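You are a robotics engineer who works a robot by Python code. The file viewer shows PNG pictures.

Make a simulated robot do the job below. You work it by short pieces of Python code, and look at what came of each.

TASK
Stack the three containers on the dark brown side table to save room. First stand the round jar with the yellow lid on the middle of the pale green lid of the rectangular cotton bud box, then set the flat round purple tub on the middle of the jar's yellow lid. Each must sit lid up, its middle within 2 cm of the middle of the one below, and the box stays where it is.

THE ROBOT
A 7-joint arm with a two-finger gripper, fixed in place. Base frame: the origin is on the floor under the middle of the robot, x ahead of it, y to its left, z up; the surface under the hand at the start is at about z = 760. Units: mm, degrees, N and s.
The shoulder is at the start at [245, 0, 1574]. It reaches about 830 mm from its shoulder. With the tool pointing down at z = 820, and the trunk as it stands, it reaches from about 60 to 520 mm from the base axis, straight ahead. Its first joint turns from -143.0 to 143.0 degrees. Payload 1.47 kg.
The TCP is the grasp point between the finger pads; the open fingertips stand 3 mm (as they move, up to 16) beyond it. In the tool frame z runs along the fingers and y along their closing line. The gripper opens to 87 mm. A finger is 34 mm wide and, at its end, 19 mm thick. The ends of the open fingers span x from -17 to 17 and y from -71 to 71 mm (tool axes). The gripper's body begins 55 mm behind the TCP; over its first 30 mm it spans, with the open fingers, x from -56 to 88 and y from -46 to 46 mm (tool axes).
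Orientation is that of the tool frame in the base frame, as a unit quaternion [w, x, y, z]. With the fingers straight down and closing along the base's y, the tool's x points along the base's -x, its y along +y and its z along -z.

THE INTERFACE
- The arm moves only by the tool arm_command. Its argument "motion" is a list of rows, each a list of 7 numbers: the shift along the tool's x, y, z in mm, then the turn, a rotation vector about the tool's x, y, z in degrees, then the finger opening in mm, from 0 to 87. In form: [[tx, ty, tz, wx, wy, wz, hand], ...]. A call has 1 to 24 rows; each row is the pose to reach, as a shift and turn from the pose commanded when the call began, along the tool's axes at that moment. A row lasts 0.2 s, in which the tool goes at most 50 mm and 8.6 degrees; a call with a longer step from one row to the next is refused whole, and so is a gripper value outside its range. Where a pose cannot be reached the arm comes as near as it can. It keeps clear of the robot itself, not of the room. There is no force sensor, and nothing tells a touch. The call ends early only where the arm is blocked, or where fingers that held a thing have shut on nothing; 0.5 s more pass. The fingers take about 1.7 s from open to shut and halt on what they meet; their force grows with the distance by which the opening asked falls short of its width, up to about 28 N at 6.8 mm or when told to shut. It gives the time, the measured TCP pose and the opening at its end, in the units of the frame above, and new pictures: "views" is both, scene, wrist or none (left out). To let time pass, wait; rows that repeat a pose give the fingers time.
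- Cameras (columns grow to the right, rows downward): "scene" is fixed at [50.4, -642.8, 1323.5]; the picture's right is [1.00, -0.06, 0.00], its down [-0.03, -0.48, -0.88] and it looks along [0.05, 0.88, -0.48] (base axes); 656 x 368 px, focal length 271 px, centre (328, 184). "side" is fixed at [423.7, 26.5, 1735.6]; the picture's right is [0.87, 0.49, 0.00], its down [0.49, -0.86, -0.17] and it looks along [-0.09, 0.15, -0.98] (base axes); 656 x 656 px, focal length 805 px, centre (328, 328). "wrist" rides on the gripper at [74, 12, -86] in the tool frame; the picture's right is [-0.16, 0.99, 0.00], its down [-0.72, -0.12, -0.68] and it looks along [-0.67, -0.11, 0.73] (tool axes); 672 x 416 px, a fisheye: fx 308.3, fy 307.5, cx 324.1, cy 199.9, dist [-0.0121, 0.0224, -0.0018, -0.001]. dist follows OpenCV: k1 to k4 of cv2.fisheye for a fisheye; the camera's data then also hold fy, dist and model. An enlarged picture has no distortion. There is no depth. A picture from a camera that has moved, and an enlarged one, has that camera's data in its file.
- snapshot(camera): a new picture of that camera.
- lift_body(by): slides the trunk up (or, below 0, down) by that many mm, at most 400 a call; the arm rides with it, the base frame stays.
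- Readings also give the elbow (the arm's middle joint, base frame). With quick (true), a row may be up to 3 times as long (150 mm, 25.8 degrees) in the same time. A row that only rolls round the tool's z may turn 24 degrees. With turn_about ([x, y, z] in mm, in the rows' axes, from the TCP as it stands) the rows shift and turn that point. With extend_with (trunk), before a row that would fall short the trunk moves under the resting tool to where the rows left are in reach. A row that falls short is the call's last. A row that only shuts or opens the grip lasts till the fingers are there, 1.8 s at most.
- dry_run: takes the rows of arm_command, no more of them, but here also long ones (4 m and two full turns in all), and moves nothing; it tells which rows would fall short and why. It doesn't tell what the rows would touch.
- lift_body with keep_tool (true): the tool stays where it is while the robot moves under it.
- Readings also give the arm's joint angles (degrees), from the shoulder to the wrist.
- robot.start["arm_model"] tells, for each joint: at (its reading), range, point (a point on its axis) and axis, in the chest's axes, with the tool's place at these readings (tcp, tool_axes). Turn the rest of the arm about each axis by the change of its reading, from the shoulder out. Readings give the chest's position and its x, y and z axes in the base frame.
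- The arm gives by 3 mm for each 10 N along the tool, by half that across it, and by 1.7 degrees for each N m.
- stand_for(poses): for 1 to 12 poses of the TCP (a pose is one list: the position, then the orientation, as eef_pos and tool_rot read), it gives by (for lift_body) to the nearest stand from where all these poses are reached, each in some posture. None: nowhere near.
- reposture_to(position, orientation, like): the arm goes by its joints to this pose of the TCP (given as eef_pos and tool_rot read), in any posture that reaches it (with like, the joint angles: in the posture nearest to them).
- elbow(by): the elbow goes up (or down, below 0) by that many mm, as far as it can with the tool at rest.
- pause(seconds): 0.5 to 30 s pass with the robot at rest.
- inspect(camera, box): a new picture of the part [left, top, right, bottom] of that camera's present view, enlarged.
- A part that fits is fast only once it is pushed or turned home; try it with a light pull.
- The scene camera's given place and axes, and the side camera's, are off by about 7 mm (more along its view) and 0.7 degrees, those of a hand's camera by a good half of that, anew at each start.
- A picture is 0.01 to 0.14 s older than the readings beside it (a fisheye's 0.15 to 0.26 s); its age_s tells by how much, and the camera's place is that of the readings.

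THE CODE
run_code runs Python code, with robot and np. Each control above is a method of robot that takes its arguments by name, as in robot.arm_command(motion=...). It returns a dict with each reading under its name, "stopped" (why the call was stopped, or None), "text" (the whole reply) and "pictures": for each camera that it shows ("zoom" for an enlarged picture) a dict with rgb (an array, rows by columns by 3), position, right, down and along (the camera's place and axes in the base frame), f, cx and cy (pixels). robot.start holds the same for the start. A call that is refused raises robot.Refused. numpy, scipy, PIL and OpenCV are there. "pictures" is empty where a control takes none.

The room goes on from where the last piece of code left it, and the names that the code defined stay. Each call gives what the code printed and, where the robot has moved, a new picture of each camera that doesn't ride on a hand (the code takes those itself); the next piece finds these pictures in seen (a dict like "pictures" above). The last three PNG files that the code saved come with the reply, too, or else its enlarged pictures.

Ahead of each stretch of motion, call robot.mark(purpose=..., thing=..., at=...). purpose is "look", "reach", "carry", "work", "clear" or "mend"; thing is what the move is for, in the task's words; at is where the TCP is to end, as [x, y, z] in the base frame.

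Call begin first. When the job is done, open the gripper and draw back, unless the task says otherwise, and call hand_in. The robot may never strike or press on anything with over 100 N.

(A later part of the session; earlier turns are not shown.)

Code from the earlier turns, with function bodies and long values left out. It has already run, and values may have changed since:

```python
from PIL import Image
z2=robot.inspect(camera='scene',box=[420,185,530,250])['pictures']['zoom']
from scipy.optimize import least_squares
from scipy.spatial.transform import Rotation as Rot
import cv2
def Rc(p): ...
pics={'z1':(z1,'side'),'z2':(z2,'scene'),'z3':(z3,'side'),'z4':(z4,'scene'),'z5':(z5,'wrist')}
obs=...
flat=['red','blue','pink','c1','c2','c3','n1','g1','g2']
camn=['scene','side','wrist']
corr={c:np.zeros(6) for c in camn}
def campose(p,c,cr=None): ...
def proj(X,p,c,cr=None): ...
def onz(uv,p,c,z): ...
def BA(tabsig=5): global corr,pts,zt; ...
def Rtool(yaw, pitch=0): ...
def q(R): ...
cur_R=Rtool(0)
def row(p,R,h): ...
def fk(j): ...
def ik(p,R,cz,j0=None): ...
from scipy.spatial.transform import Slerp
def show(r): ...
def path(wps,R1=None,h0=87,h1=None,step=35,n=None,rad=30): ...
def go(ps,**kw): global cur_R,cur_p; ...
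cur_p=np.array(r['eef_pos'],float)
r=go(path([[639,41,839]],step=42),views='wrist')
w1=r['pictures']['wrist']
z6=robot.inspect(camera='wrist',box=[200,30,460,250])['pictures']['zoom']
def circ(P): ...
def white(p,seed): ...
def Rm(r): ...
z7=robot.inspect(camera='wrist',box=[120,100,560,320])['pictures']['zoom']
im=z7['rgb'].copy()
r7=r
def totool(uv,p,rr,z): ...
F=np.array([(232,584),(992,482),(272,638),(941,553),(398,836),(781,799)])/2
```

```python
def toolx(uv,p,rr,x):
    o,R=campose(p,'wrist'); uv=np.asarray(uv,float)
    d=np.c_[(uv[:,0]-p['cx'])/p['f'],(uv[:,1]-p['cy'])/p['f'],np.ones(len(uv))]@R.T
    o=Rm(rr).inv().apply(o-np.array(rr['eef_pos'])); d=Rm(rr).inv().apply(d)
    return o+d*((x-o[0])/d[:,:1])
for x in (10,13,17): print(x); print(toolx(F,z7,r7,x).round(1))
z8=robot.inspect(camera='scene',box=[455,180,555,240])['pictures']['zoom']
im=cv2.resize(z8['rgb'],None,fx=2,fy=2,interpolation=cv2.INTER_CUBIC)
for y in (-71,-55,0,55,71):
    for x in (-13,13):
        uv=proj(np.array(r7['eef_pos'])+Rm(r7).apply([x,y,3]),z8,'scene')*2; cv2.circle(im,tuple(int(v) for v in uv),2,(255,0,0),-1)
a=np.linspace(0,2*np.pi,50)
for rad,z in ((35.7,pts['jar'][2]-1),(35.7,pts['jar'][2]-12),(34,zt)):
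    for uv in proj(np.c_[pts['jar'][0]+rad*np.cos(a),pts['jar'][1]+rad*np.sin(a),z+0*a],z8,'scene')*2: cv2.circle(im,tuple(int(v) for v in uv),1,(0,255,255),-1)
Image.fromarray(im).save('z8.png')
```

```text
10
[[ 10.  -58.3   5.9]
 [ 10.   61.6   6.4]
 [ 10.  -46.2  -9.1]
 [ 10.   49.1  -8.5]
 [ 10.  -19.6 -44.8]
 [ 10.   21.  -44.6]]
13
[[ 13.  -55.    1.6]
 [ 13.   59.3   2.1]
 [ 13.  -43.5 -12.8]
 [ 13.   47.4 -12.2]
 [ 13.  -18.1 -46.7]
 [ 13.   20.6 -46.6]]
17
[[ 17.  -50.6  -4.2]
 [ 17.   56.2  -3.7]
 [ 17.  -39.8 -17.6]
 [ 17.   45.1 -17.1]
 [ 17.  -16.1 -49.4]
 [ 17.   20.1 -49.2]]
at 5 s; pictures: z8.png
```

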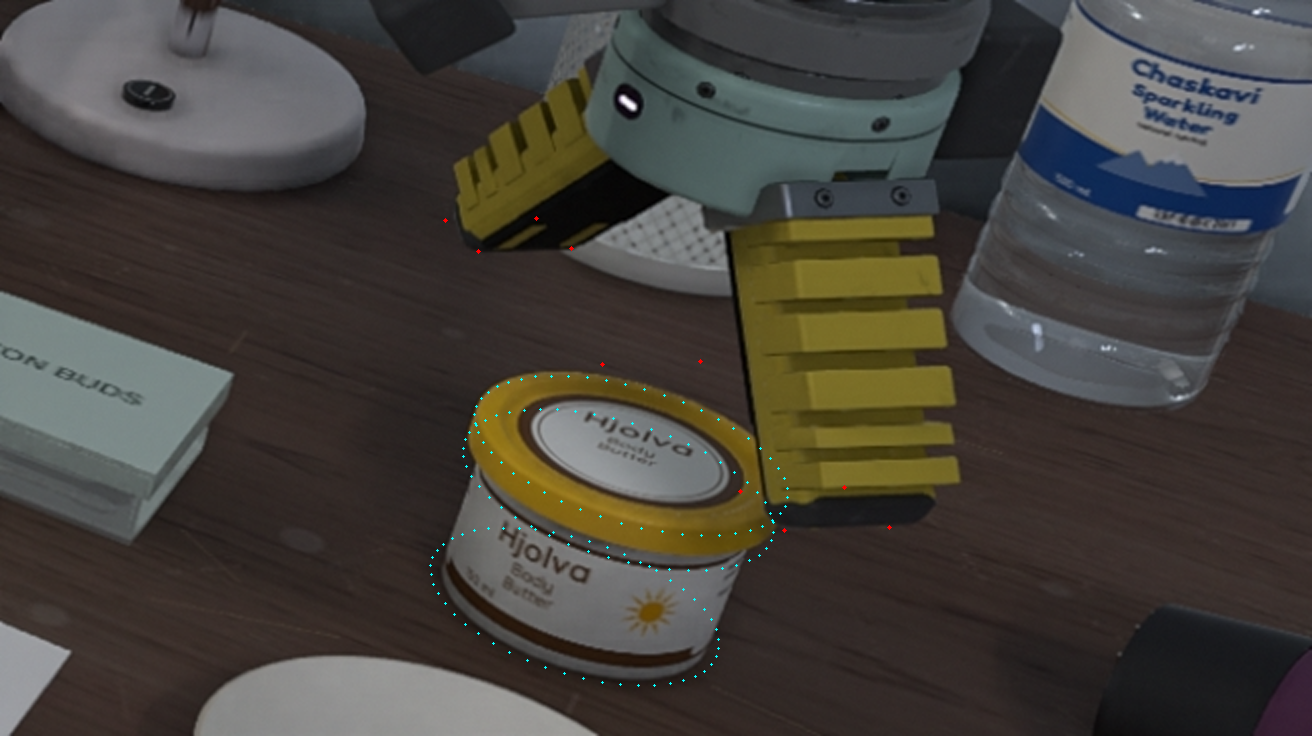

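```python
cur_p=np.array([639.2,41.4,837.4])
robot.mark(purpose='reach',thing='round jar with the yellow lid',at=[643,43,803])
ps=path([[643.3,43.3,803]],n=4)
ps.append((ps[-1][0],ps[-1][1],0))
r=go(ps,views='wrist'); r9=r
z9=robot.inspect(camera='wrist',box=[170,60,490,320])['pictures']['zoom']; Image.fromarray(z9['rgb']).save('z9.png')
z10=robot.inspect(camera='scene',box=[430,185,540,247])['pictures']['zoom']; Image.fromarray(z10['rgb']).resize((1312,736)).save('z10.png')
```

```text
{'stopped': None, 'time_s': 8.4, 'eef_pos': [643.3, 43.6, 804.4], 'tool_rot': [0.0, -0.001, 1.0, -0.001], 'opening': 72.3, 'joint angles': [22.4, 14.2, -17.0, 6.8, -25.1, -25.5, 8.4], 'elbow': [497.6, 21.2, 1079.0], 'chest position': [0.0, 0.1, 1324.2]}
at 8 s; pictures: scene, side, z9.png, z10.png
```

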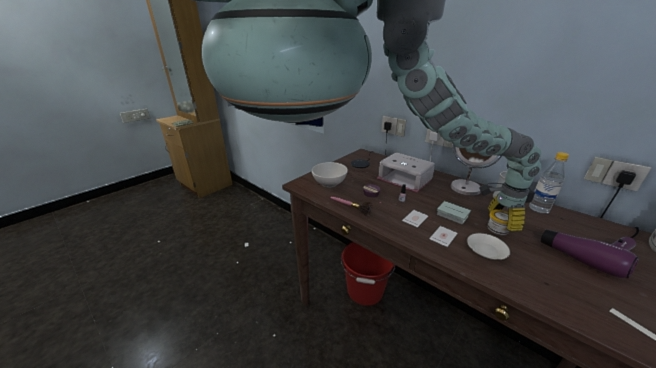

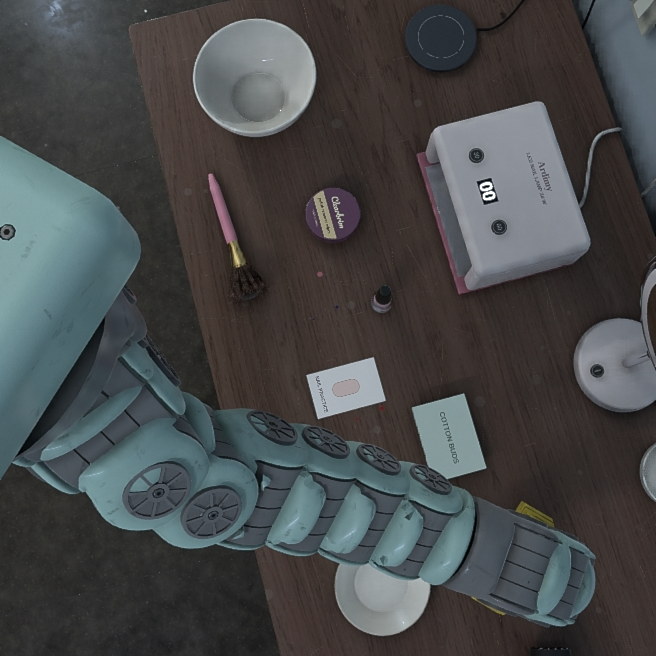

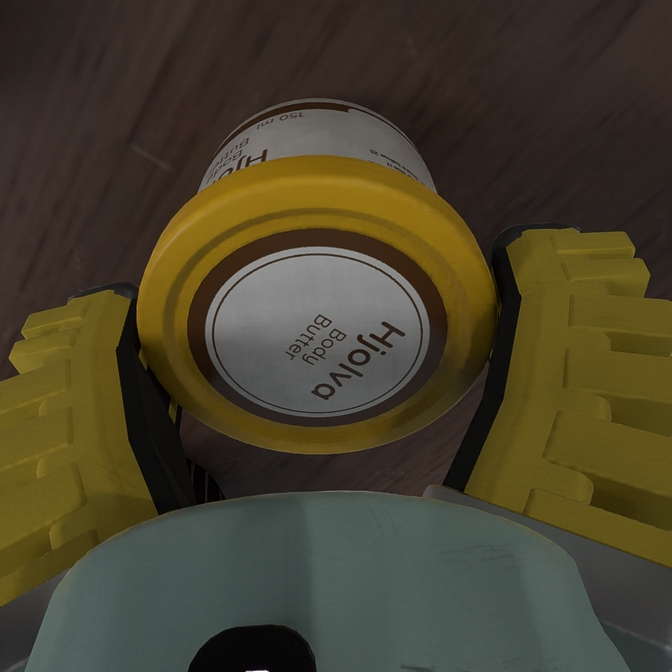

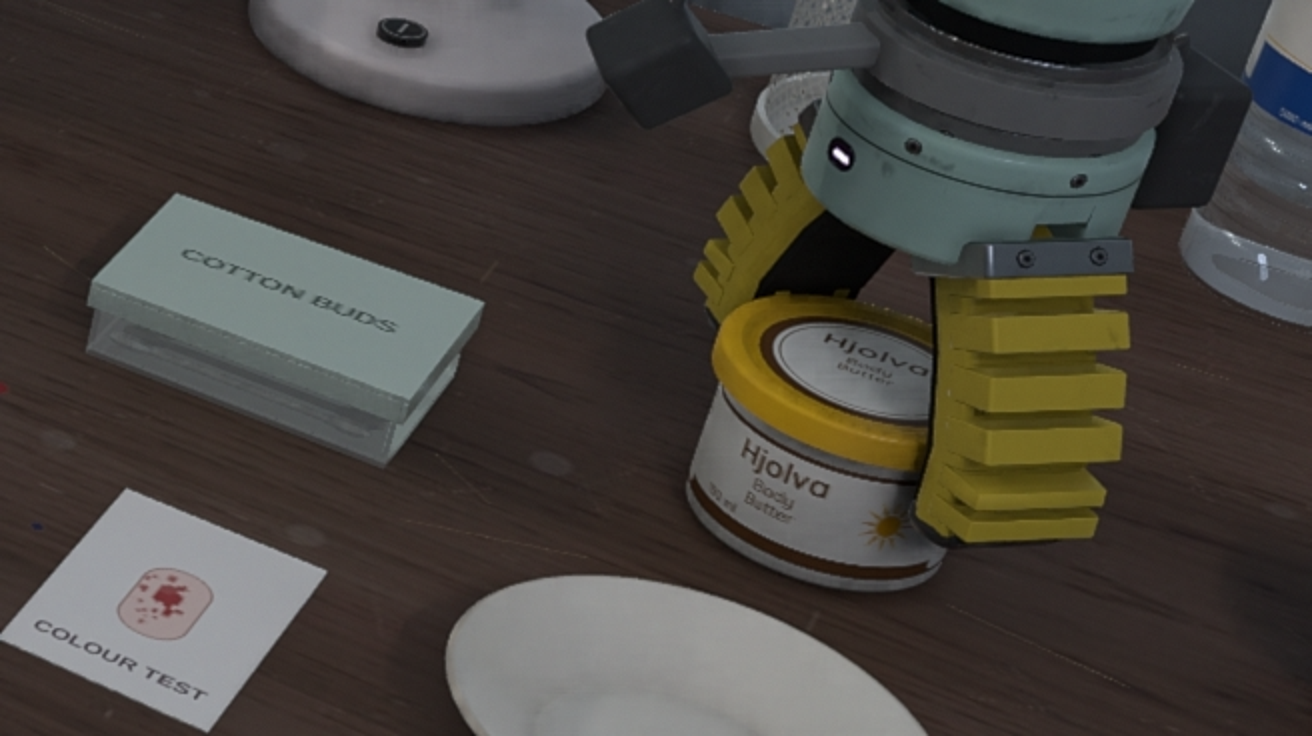

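```python
def lidpose(p,c,seed,guess,rad=22.5):
    uv=white(p,seed); o,R=campose(p,c)
    d=np.c_[(uv[:,0]-p['cx'])/p['f'],(uv[:,1]-p['cy'])/p['f'],np.ones(len(uv))]@R.T
    def f(x):
        n=np.array([x[3],x[4],1]); X=o+d*(((x[:3]-o)@n)/(d@n))[:,None]
        return np.linalg.norm(X-x[:3],axis=1)-rad
    s=least_squares(f,[*guess,0,0],loss='soft_l1',f_scale=.2); return s.x[:3].round(1),np.degrees(s.x[3:]).round(1),round(float(np.std(s.fun)),2)
try: print(lidpose(z9,'wrist',(300,290),[643,44,805]))
except Exception as e: print(e)
robot.mark(purpose='carry',thing='round jar with the yellow lid',at=[528,128.6,829])
r=go(path([[643.3,43.3,857],[528,128.6,857],[528,128.6,839]],step=26,rad=25),views='wrist') if False else None
r=go(path([[643.3,43.3,857],[528,128.6,857],[528,128.6,839]],h0=0,step=26,rad=25),views='wrist'); r11=r
z11=robot.inspect(camera='wrist',box=[170,20,490,300])['pictures']['zoom']; Image.fromarray(z11['rgb']).save('z11.png')
z12=robot.inspect(camera='scene',box=[400,172,510,234])['pictures']['zoom']; Image.fromarray(z12['rgb']).resize((1312,736)).save('z12.png')
```

```text
(array([642.8,  42.2, 807.6]), array([-1.4, -1.1]), 1.38)
{'stopped': 'stopped in row 9: the held thing left the tool; the commanded pose is now the measured one', 'time_s': 10.7, 'eef_pos': [549.5, 115.8, 857.2], 'tool_rot': [-0.001, -0.001, 1.0, 0.0], 'opening': 5.2, 'joint angles': [1.5, 3.9, -25.1, 22.9, -50.4, -34.3, -2.9], 'elbow': [388.2, 124.1, 1073.2], 'chest position': [-0.7, 0.7, 1325.2]}
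time_s: 10.7
eef_pos: [549.5, 115.8, 857.2]
tool_rot: [-0.001, -0.001, 1.0, 0.0]
opening: 5.2
joint angles: [1.5, 3.9, -25.1, 22.9, -50.4, -34.3, -2.9]
elbow: [388.2, 124.1, 1073.2]
joints allow a turn about the tool's z of: [170.0, -210.0]
trunk travel left (down, up): [-700.0, 540.0]
chest position: [-0.7, 0.7, 1325.2]
chest axes: [[1.0, 0.0, 0.0], [0.0, 1.0, 0.0], [0.0, 0.0, 1.0]]
stopped in row 9: the held thing left the tool; the commanded pose is now the measured one
at 11 s; pictures: scene, side, z11.png, z12.png
```

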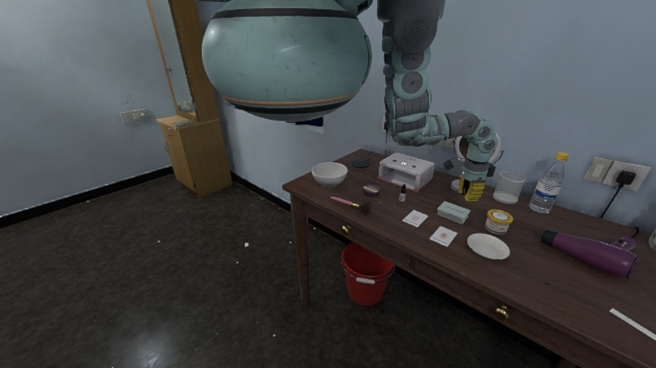

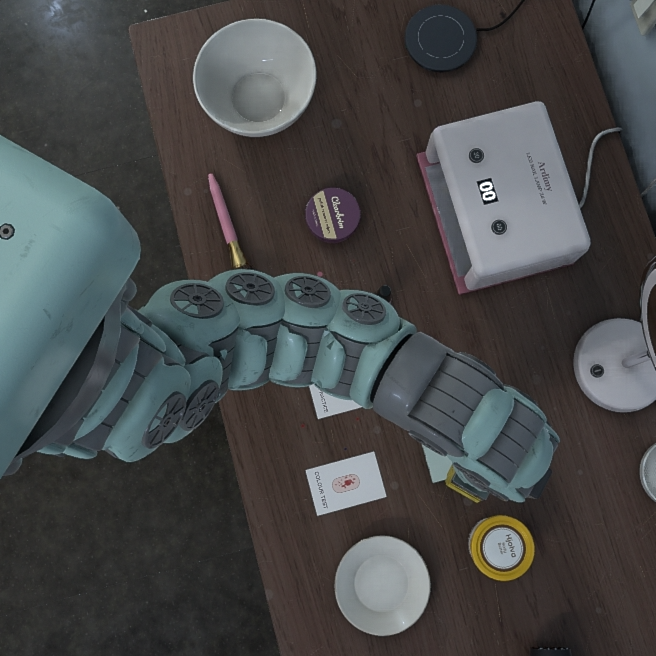

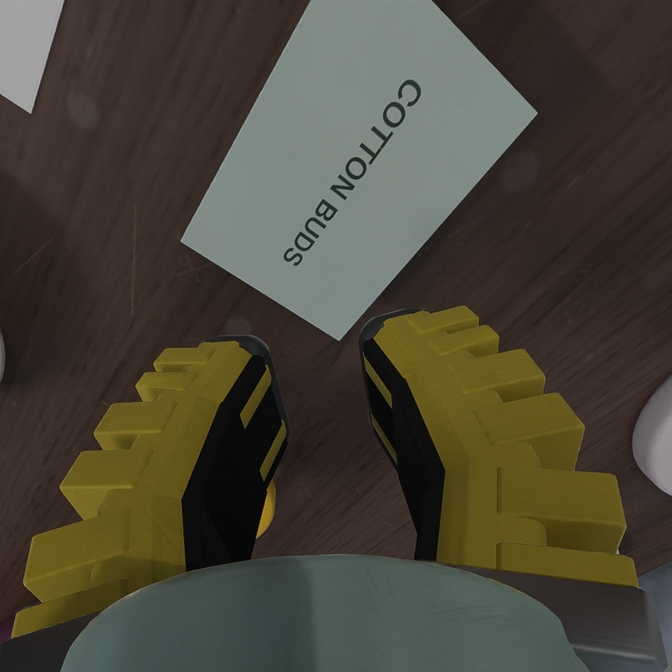

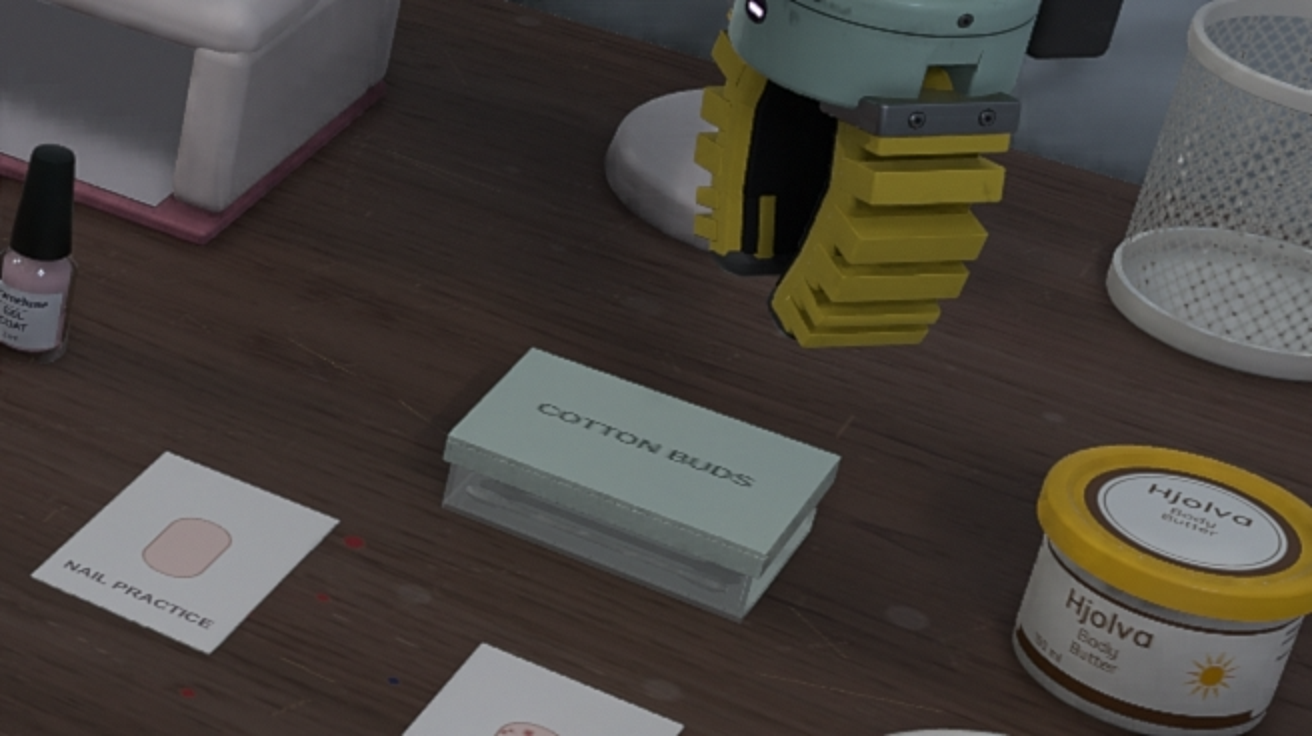

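```python
for x in (14,):
    print('grasp R',toolx([(464,493),(508,375),(521,294),(507,248)],z9,r9,x).round(1))
    print('grasp L',toolx([(160,513),(128,440),(116,348),(130,300)],z9,r9,x).round(1))
    print('shut R',toolx([(437,560),(444,467),(406,381),(372,338)],z11,r11,x).round(1))
    print('shut L',toolx([(186,572),(183,497),(219,405),(252,353)],z11,r11,x).round(1))
def bright(a,g=.55): return (255*(a/255.)**g).astype(np.uint8)
Image.fromarray(bright(z9['rgb'])[180:560]).resize((1680,950),Image.BICUBIC).save('a.png')
rr=robot.inspect(camera='wrist',box=[170,20,490,300]); z13=rr['pictures']['zoom']; print(rr['text'])
Image.fromarray(bright(z13['rgb'])).save('b.png')
z14=robot.inspect(camera='side',box=[447,492,557,602])['pictures']['zoom']; Image.fromarray(z14['rgb']).save('c.png')
print(circ(onz(white(z14,(300,300)),z14,'side',pts['jar'][2])))
```

```text
grasp R [[ 14.   18.6 -50.3]
 [ 14.   28.7 -31.4]
 [ 14.   35.6 -12.9]
 [ 14.   37.    1.5]]
grasp L [[ 14.  -20.7 -49.1]
 [ 14.  -28.6 -35.8]
 [ 14.  -36.9 -13.4]
 [ 14.  -38.1   1.6]]
shut R [[ 14.   16.9 -50.7]
 [ 14.   20.7 -34.7]
 [ 14.   17.8 -12.6]
 [ 14.   12.8   3.2]]
shut L [[ 14.  -17.6 -48.9]
 [ 14.  -20.8 -34.9]
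 [ 14.  -18.  -12.5]
 [ 14.  -13.    3.8]]
1.65 times; it has an f, cx and cy of its own
(array([637.95129744,  49.80265171,  22.478079  ]), np.float64(0.055252066128748625))
at 11 s; pictures: a.png, b.png, c.png
```

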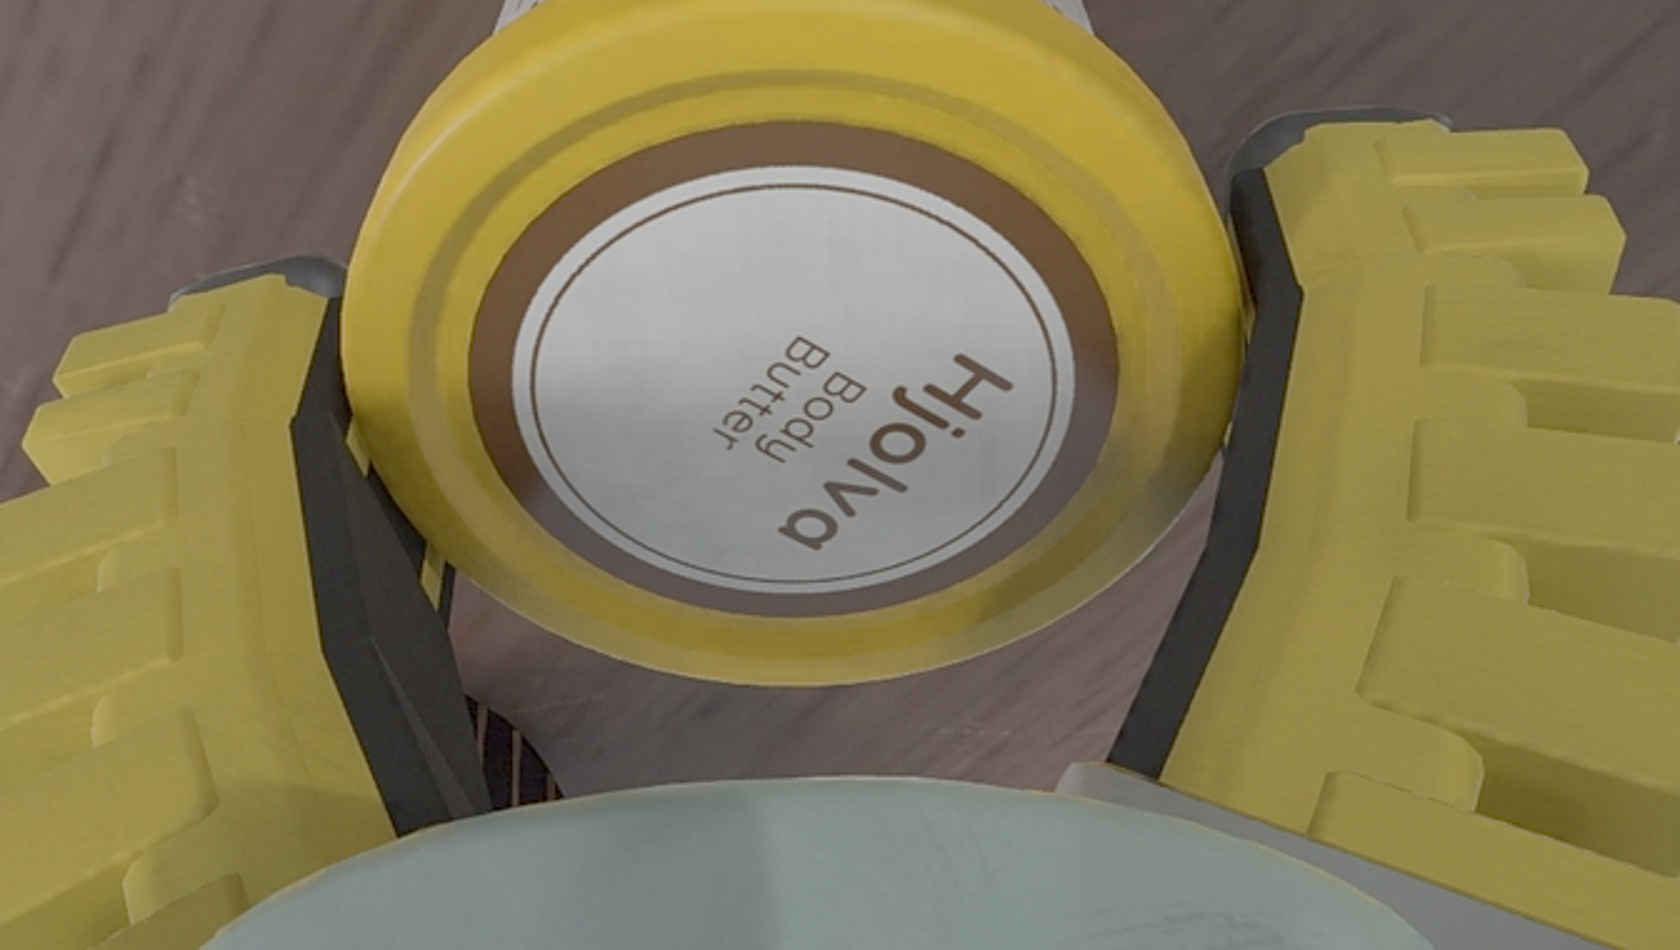

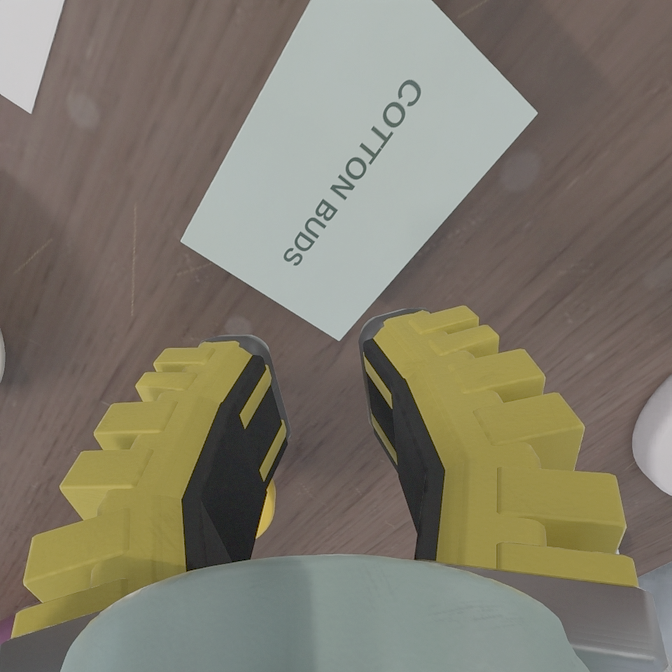

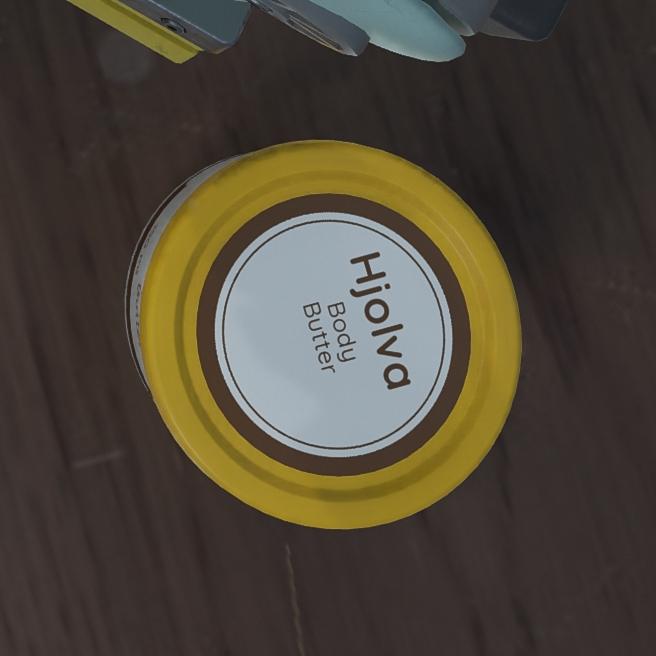

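```python
def white(p,seed):
    a=cv2.GaussianBlur(p['rgb'],(0,0),.7).astype(float)
    m=((a[...,2]>0.85*a[...,0])&(a.mean(2)>45)).astype(np.uint8)
    m=cv2.morphologyEx(m,cv2.MORPH_CLOSE,np.ones((3,3)))
    cs,_=cv2.findContours(m,cv2.RETR_LIST,cv2.CHAIN_APPROX_NONE)
    cs=[c for c in cs if cv2.pointPolygonTest(c,seed,False)>0 and cv2.contourArea(c)<90000]
    return max(cs,key=cv2.contourArea)[:,0].astype(float)+.5
print(lidpose(z9,'wrist',(300,290),[643,44,805],22.6),lidpose(z6,'wrist',(300,340),[643,44,805],22.6),circ(onz(white(z14,(300,280)),z14,'side',805)))
c,e=circ(onz(white(z9,(300,290)),z9,'wrist',805)); print(c,e)
rr=robot.inspect(camera='wrist',box=[170,0,490,280]); z15=rr['pictures']['zoom']; Image.fromarray(z15['rgb']).save('a.png')
print({k:v for k,v in z15.items() if k!='rgb'}); print(z11['position'])
for k in ('A','B','C','D','c2','g2','red'): print(k,proj(pts[k],z15,'wrist').round(1))
```

```text
(array([641.9,  42.1, 809.2]), array([-0.2, -0.2]), 0.07) (array([644.4,  44.7, 804. ]), array([-0.1, -0.4]), 0.07) (array([637.90075582,  49.81552622,  22.55845254]), np.float64(0.05217928247407077))
[645.52558215  41.56170114  23.76914028] 0.08119358172244381
{'position': array([475.5, 126.1, 943.7]), 'right': array([ 1.588e-01,  9.874e-01, -1.000e-04]), 'down': array([ 0.7243, -0.1164,  0.6796]), 'along': array([ 0.6709, -0.1081, -0.7336]), 'f': 491.7, 'cx': 320.4, 'cy': 475.1, 'age_s': 0.196}
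[475.5 126.1 943.7]
A [363.7 -10.6]
B [537.8 173.3]
C [346.3 389.1]
D [197.4 293.8]
c2 [ 53.9 174.3]
g2 [101.9 169.2]
red [ 278.3 -164. ]
at 11 s; pictures: a.png
```

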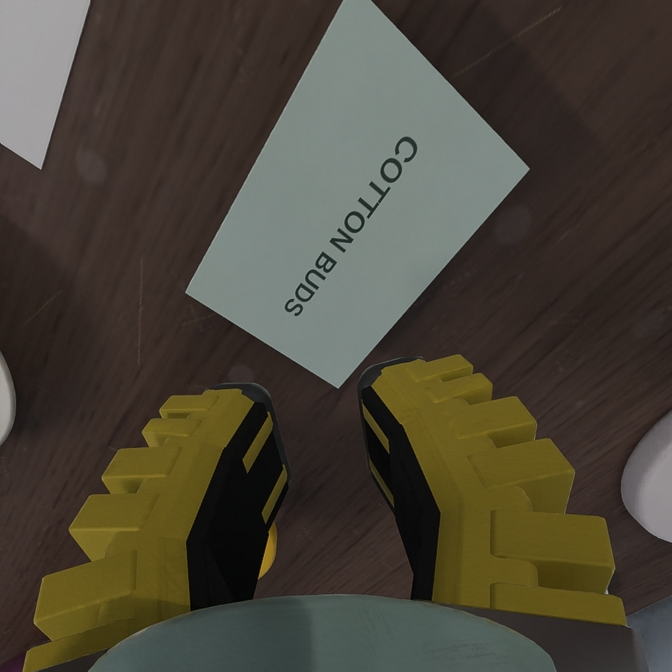

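```python
def warp(p,ref,s=2):
    k=ref['f']/p['f']*s
    M=np.array([[k,0,s*ref['cx']-k*p['cx']+.5*k-.5],[0,k,s*ref['cy']-k*p['cy']+.5*k-.5]])
    return cv2.warpAffine(p['rgb'],M,(ref['rgb'].shape[1]*s,ref['rgb'].shape[0]*s),flags=cv2.INTER_CUBIC)
ims=[]
for p in (z2,z8,z10):
    im=bright(warp(p,z8,3),.7)
    for rad,z in ((22.6,pts['jar'][2]),(32,zt)):
        for uv in proj(np.c_[pts['jar'][0]+rad*np.cos(a),pts['jar'][1]+rad*np.sin(a),z+0*a],z8,'scene')*3: cv2.circle(im,tuple(int(v) for v in uv),1,(255,0,0),-1)
    ims.append(im[400:1080,620:1260])
Image.fromarray(np.hstack(ims)).save('a.png')
for p in (z6,z9): print({k:v for k,v in p.items() if k!='rgb'})
im=bright(z9['rgb'],.7)
for uv in white(z9,(300,290))[::6]: cv2.circle(im,tuple(int(v) for v in uv),1,(255,0,0),-1)
im2=bright(z6['rgb'],.7)
for uv in white(z6,(300,340))[::6]: cv2.circle(im2,tuple(int(v) for v in uv),1,(255,0,0),-1)
for uv in ((147,207),(185,234)):
    X=onz(uv,z6,'wrist',zt); print(X,proj(X,z9,'wrist')); cv2.circle(im,tuple(int(v) for v in proj(X,z9,'wrist')),2,(0,255,0),-1);cv2.circle(im2,uv,2,(0,255,0),-1)
Image.fromarray(np.hstack([im,im2])).save('b.png')
```

```text
{'position': array([563.8,  53.7, 923.5]), 'right': array([ 0.155 ,  0.9879, -0.0038]), 'down': array([ 0.7274, -0.1115,  0.677 ]), 'along': array([ 0.6684, -0.1076, -0.736 ]), 'f': 663.2, 'cx': 318.3, 'cy': 498.9, 'age_s': 0.201}
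{'position': array([569.3,  53.3, 890.6]), 'right': array([ 0.1587,  0.9873, -0.0012]), 'down': array([ 0.7233, -0.1154,  0.6809]), 'along': array([ 0.672 , -0.109 , -0.7325]), 'f': 540.3, 'cx': 320.7, 'cy': 359.7, 'age_s': 0.195}
[615.96106341   3.47427279 753.85205457] [150.6551037  142.83429112]
[623.87635167  10.91781711 753.85205457] [188.86504637 168.32102595]
at 11 s; pictures: a.png, b.png
```

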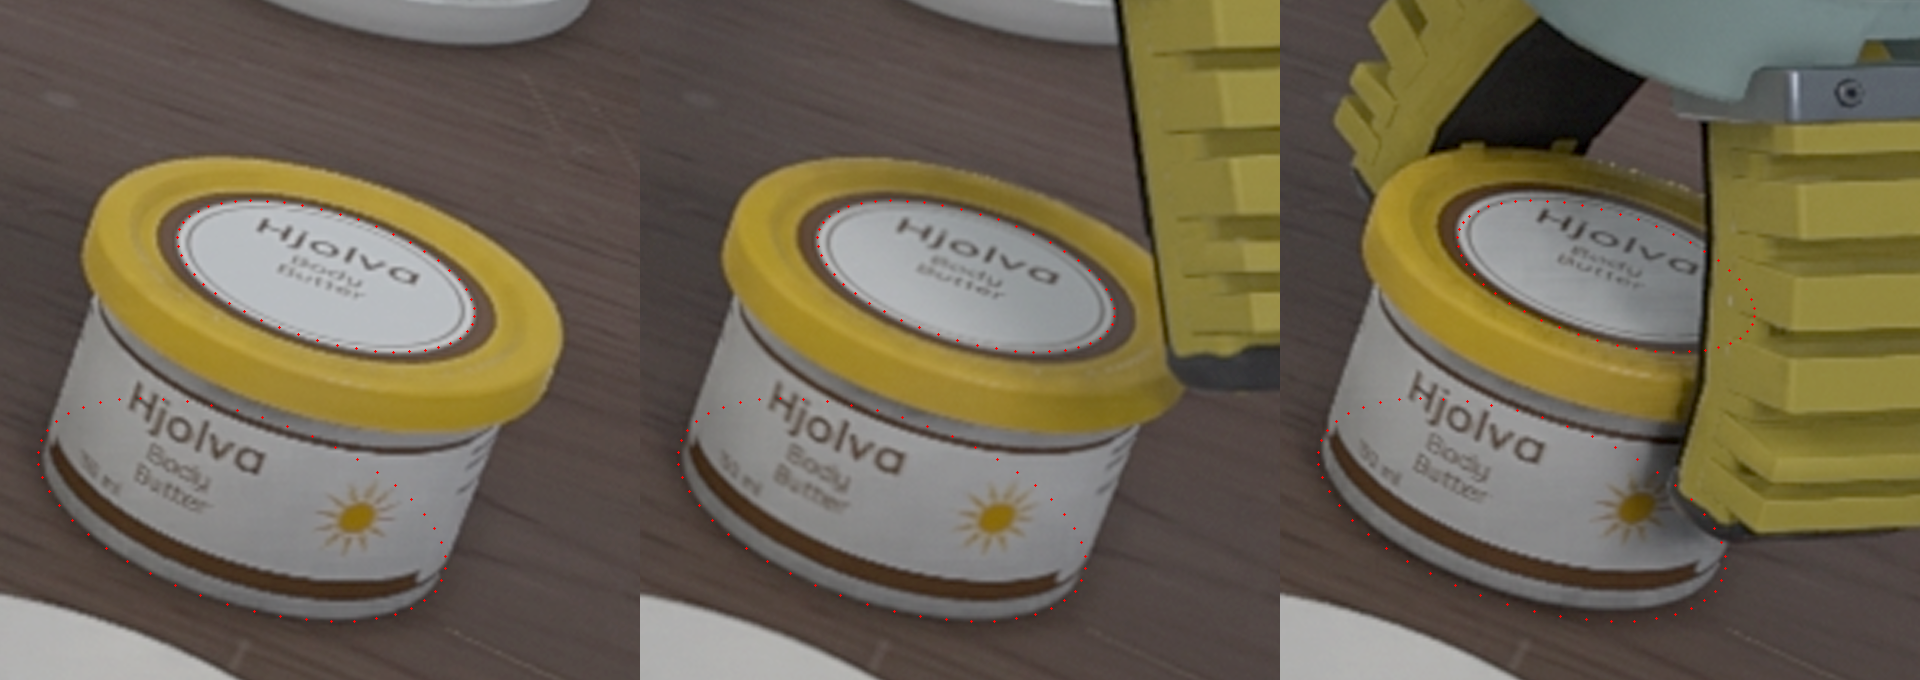

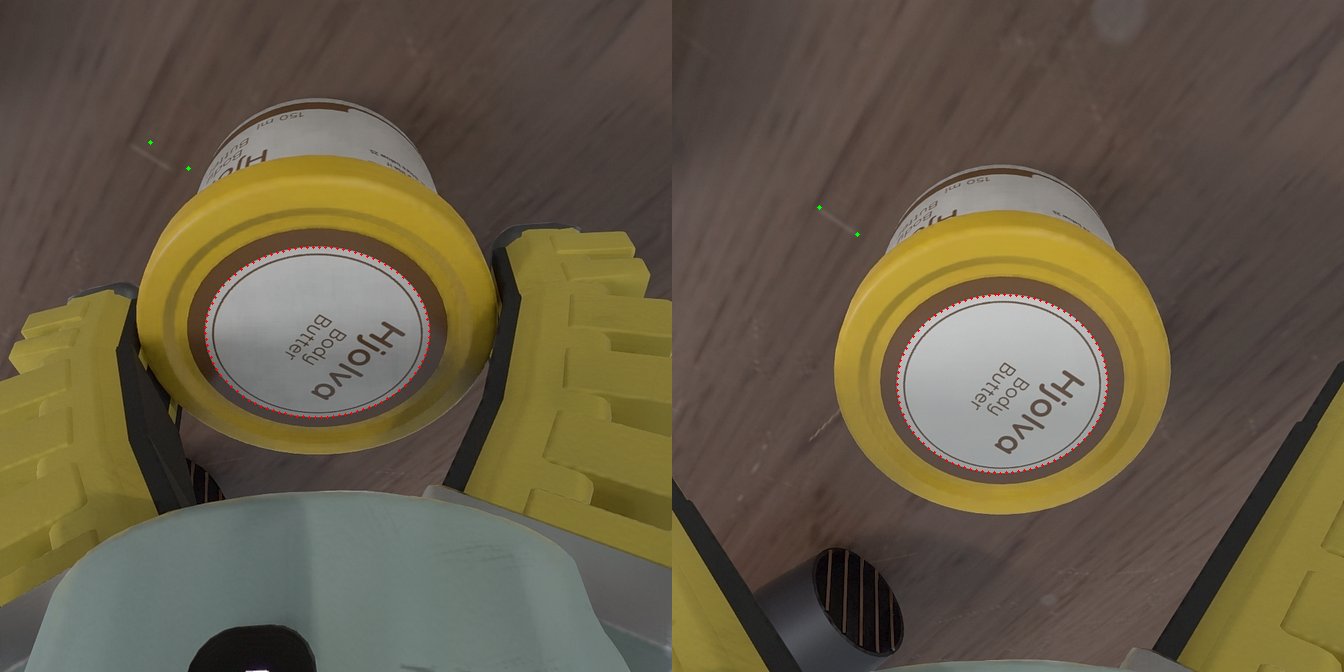

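```python
pics['z15']=(z15,'wrist'); pics['z9']=(z9,'wrist'); pics['z14']=(z14,'side')
obs['B']['z15']=(529.5,168.5); obs['C']['z15']=(339,388.5); obs['D']['z15']=(185.5,292.5); obs['c2']['z15']=(41.5,169); obs['g2']['z15']=(91,164)
obs['s1']={'z6':(147,207),'z9':(132,146),'z14':(74,466)}
obs['s2']={'z6':(185,234),'z9':(171,170),'z14':(122,457)}
flat+=['s1','s2']
grp={'z5':0,'z6':1,'z7':1,'z9':2,'z15':3}
def BA2():
    global corr,pts,zt,offs
    names=list(obs); G=max(grp.values())+1
    def res(x):
        cr={c:x[6*i:6*i+6] for i,c in enumerate(camn)}; r=[]
        for c in camn: r+=list(cr[c]/(np.array([4,4,7,.4,.4,.4])*(0.55 if c=='wrist' else 1)))
        zt=x[18]; r.append((zt-760)/4); of=x[-3*G:].reshape(G,3); r+=list(of.ravel()/1.5)
        for i,n in enumerate(names):
            X=x[19+3*i:22+3*i]
            for k,uv in obs[n].items(): r+=list((proj(X-(of[grp[k]] if k in grp else 0),*pics[k],cr)-uv)/(2 if n[0]=='s' else 1))
            if n in flat: r.append((X[2]-zt)/0.4)
        return np.array(r)
    x0=np.r_[np.zeros(18),757,np.concatenate([pts.get(n,[620,5,757]) for n in names]),np.zeros(3*G)]
    s=least_squares(res,x0,loss='soft_l1'); x=s.x
    corr={c:x[6*i:6*i+6] for i,c in enumerate(camn)}; zt=x[18]; offs=x[-3*G:].reshape(G,3)
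    pts={n:x[19+3*i:22+3*i] for i,n in enumerate(names)}
    print('cost',s.cost,'table',zt,{c:v.round(2) for c,v in corr.items()}); print(offs.round(1))
    for n in ('A','B','C','D','jar','tub'): print(n,pts[n].round(1))
    print('box',np.mean([pts[k] for k in 'ABCD'],0))
BA2()
print('jar now',circ(onz(white(z14,(300,280)),z14,'side',pts['jar'][2])))
print(lidpose(z9,'wrist',(300,290),[643,44,805],22.35),lidpose(z6,'wrist',(300,340),[643,44,805],22.35))
# a screw on the hand as seen by the fixed camera
H=[(z8,r7,(881,124)),(z10,r9,(1078,181)),(z12,r11,(965,20))]
f=lambda t:np.r_[np.concatenate([(proj(np.array(rr['eef_pos'])+Rm(rr).apply(t),p,'scene')-np.array(uv)/2)/p['f']*900 for p,rr,uv in H]),np.hypot(t[0],t[1])-38]
s=least_squares(f,[10,-35,-75]); print(s.x,s.fun.round(1))
```

```text
cost 21.286743383742778 table 757.1113070736092 {'scene': array([-1.85,  2.28,  8.51, -0.16, -0.53,  0.13]), 'side': array([-1.74,  1.21, -3.92, -0.1 , -0.17, -0.52]), 'wrist': array([ 0.5 ,  1.57, -1.51, -0.01,  0.  ,  0.06])}
[[ 0.4  0.3  0.5]
 [-1.4 -2.5  1.7]
 [-0.2  0.8 -0.5]
 [ 1.7  0.5 -0.6]]
A [471.8 135.3 781.5]
B [517.6 181.1 783.1]
C [581.6 117.4 783.2]
D [536.3  71.9 782.5]
jar [641.   41.5 808.2]
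tub [270.9 296.4 781.2]
box [526.83175249 126.41868112 782.58560359]
jar now (array([635.0076907 ,  46.65060962,  22.34351582]), np.float64(0.051227708467929615))
(array([640.4,  41.7, 810.9]), array([-0.1,  0.2]), 0.07) (array([642.8,  43.9, 806.1]), array([-0.,  0.]), 0.07)
[ -2.01898483 -37.85479682 -88.58450128] [ 0.5  1.1  0.3 -1.2 -0.8  0.1 -0.1]
at 11 s; pictures: none, as the robot has not moved
```

```python
cur_p=np.array(r11['eef_pos']); cur_R=Rm(r11)
robot.mark(purpose='mend',thing='round jar with the yellow lid',at=[635,47,790])
ps=path([[635,47,852],[635,47,790]],R1=Rtool(0),h0=87,n=15,rad=28)
ps.append((ps[-1][0],ps[-1][1],0))
r=go(ps); r16=r
def look(sbox=[430,185,540,247]):
    w=robot.inspect(camera='wrist',box=[170,60,490,320])['pictures']['zoom']; Image.fromarray(bright(w['rgb'],.7)).resize((1008,1008)).save('w.png')
    s=robot.inspect(camera='scene',box=sbox)['pictures']['zoom']; Image.fromarray(bright(s['rgb'],.7)).resize((1312,736)).save('s.png')
    return w,s
w16,s16=look()
print(lidpose(w16,'wrist',(300,350),[635,47,809],22.35))
```

```text
{'stopped': None, 'time_s': 15.1, 'eef_pos': [635.3, 45.8, 791.0], 'tool_rot': [0.001, -0.001, 1.0, 0.0], 'opening': 81.1, 'joint angles': [23.1, 14.2, -17.0, 5.6, -25.5, -24.0, 9.7], 'elbow': [491.4, 22.7, 1077.1], 'chest position': [-0.7, 0.7, 1325.2]}
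(array([631.4,  44. , 809.2]), array([-0.1,  0.1]), 0.07)
at 15 s; pictures: scene, side, w.png, s.png
```

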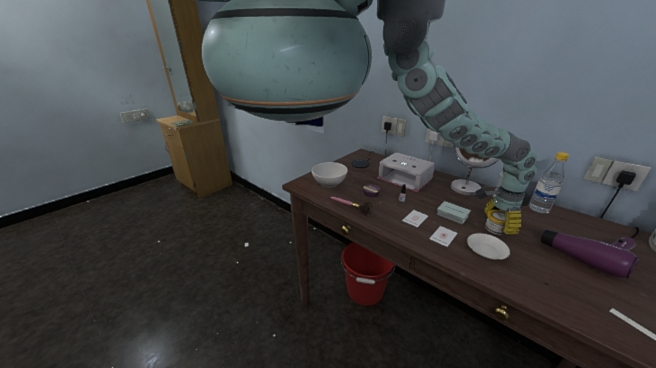

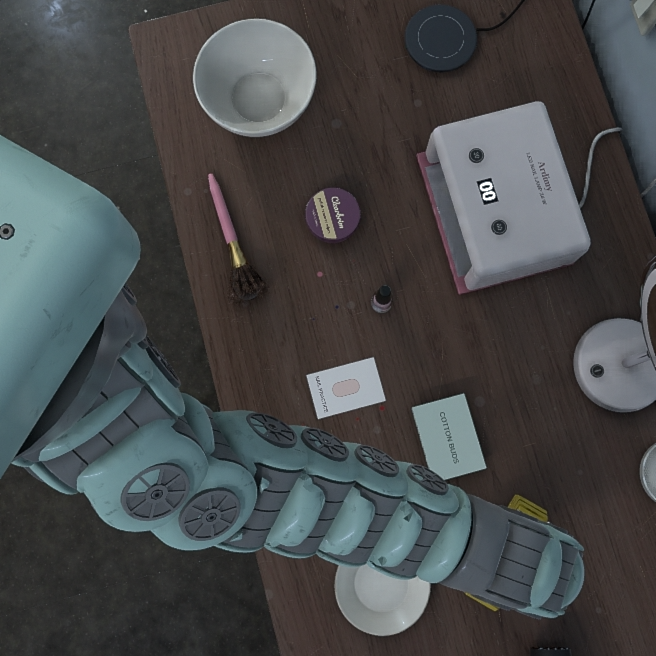

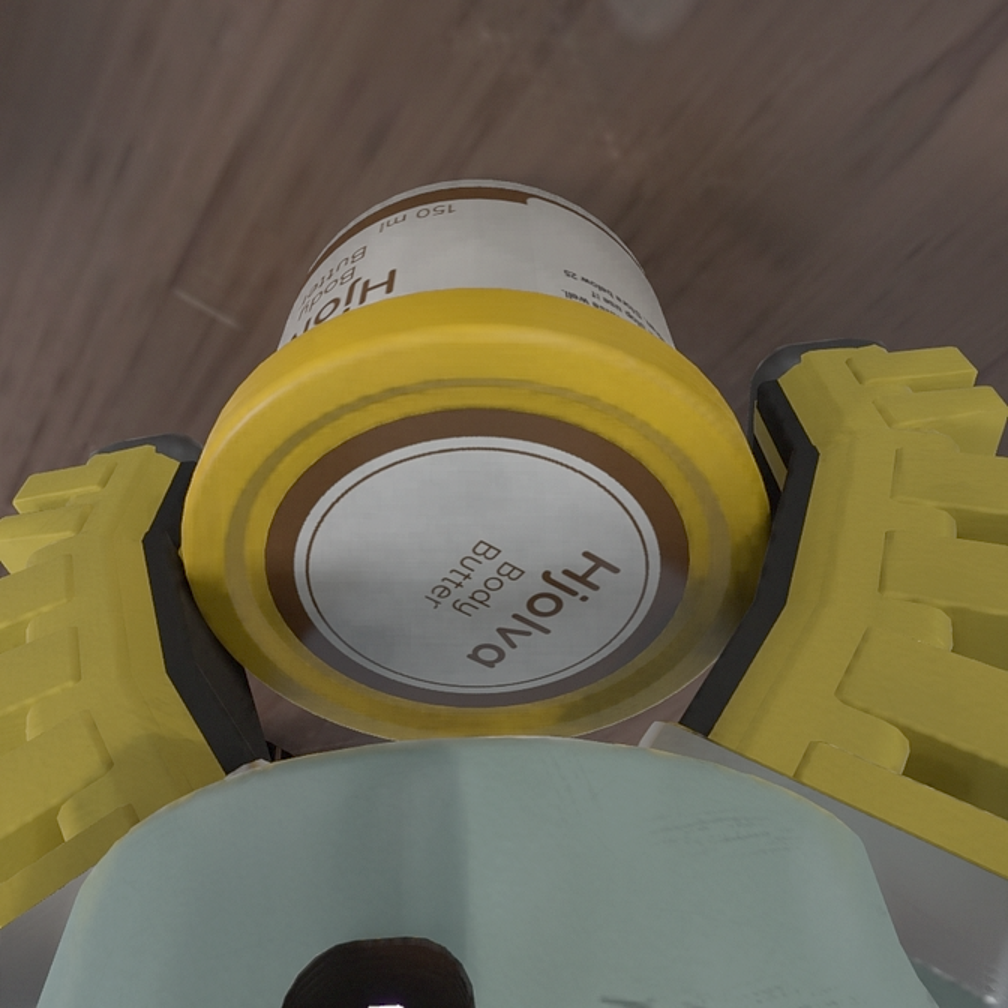

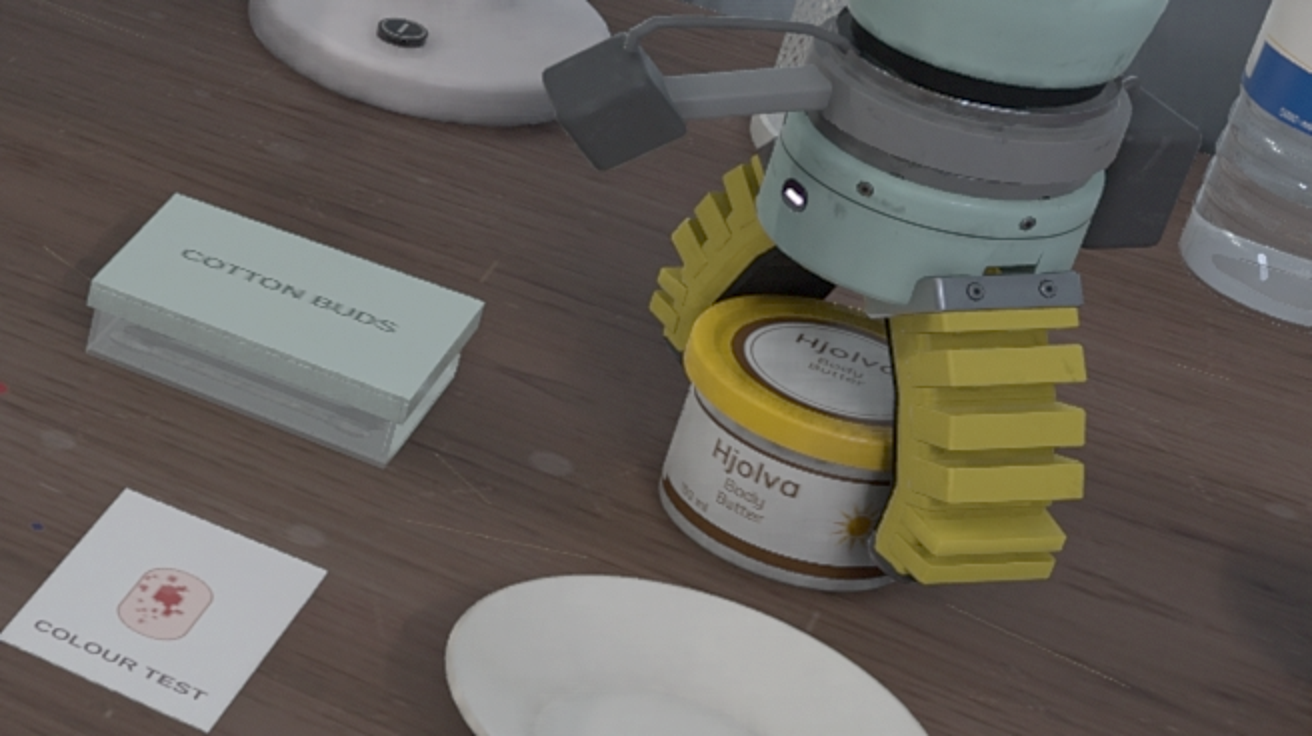

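```python
robot.mark(purpose='carry',thing='round jar with the yellow lid',at=[528,127,817])
r=go(path([[635,47,804]],h0=0,n=3)); r17=r
w17,s17=look()
lp=lidpose(w17,'wrist',(300,350),[635,47,820],22.35); print(lp,lp[0]-np.array(r['eef_pos']))
```

```text
{'stopped': None, 'time_s': 16.2, 'eef_pos': [636.7, 45.6, 807.1], 'tool_rot': [0.001, -0.001, 1.0, 0.0], 'opening': 81.1, 'joint angles': [23.5, 12.6, -18.3, 8.7, -28.6, -26.6, 6.4], 'elbow': [483.1, 28.4, 1074.6], 'chest position': [-0.9, 0.7, 1325.2]}
(array([632.4,  46.5, 823.7]), array([-0.2,  0.2]), 0.07) [-4.3  0.9 16.6]
at 16 s; pictures: scene, side, w.png, s.png
```

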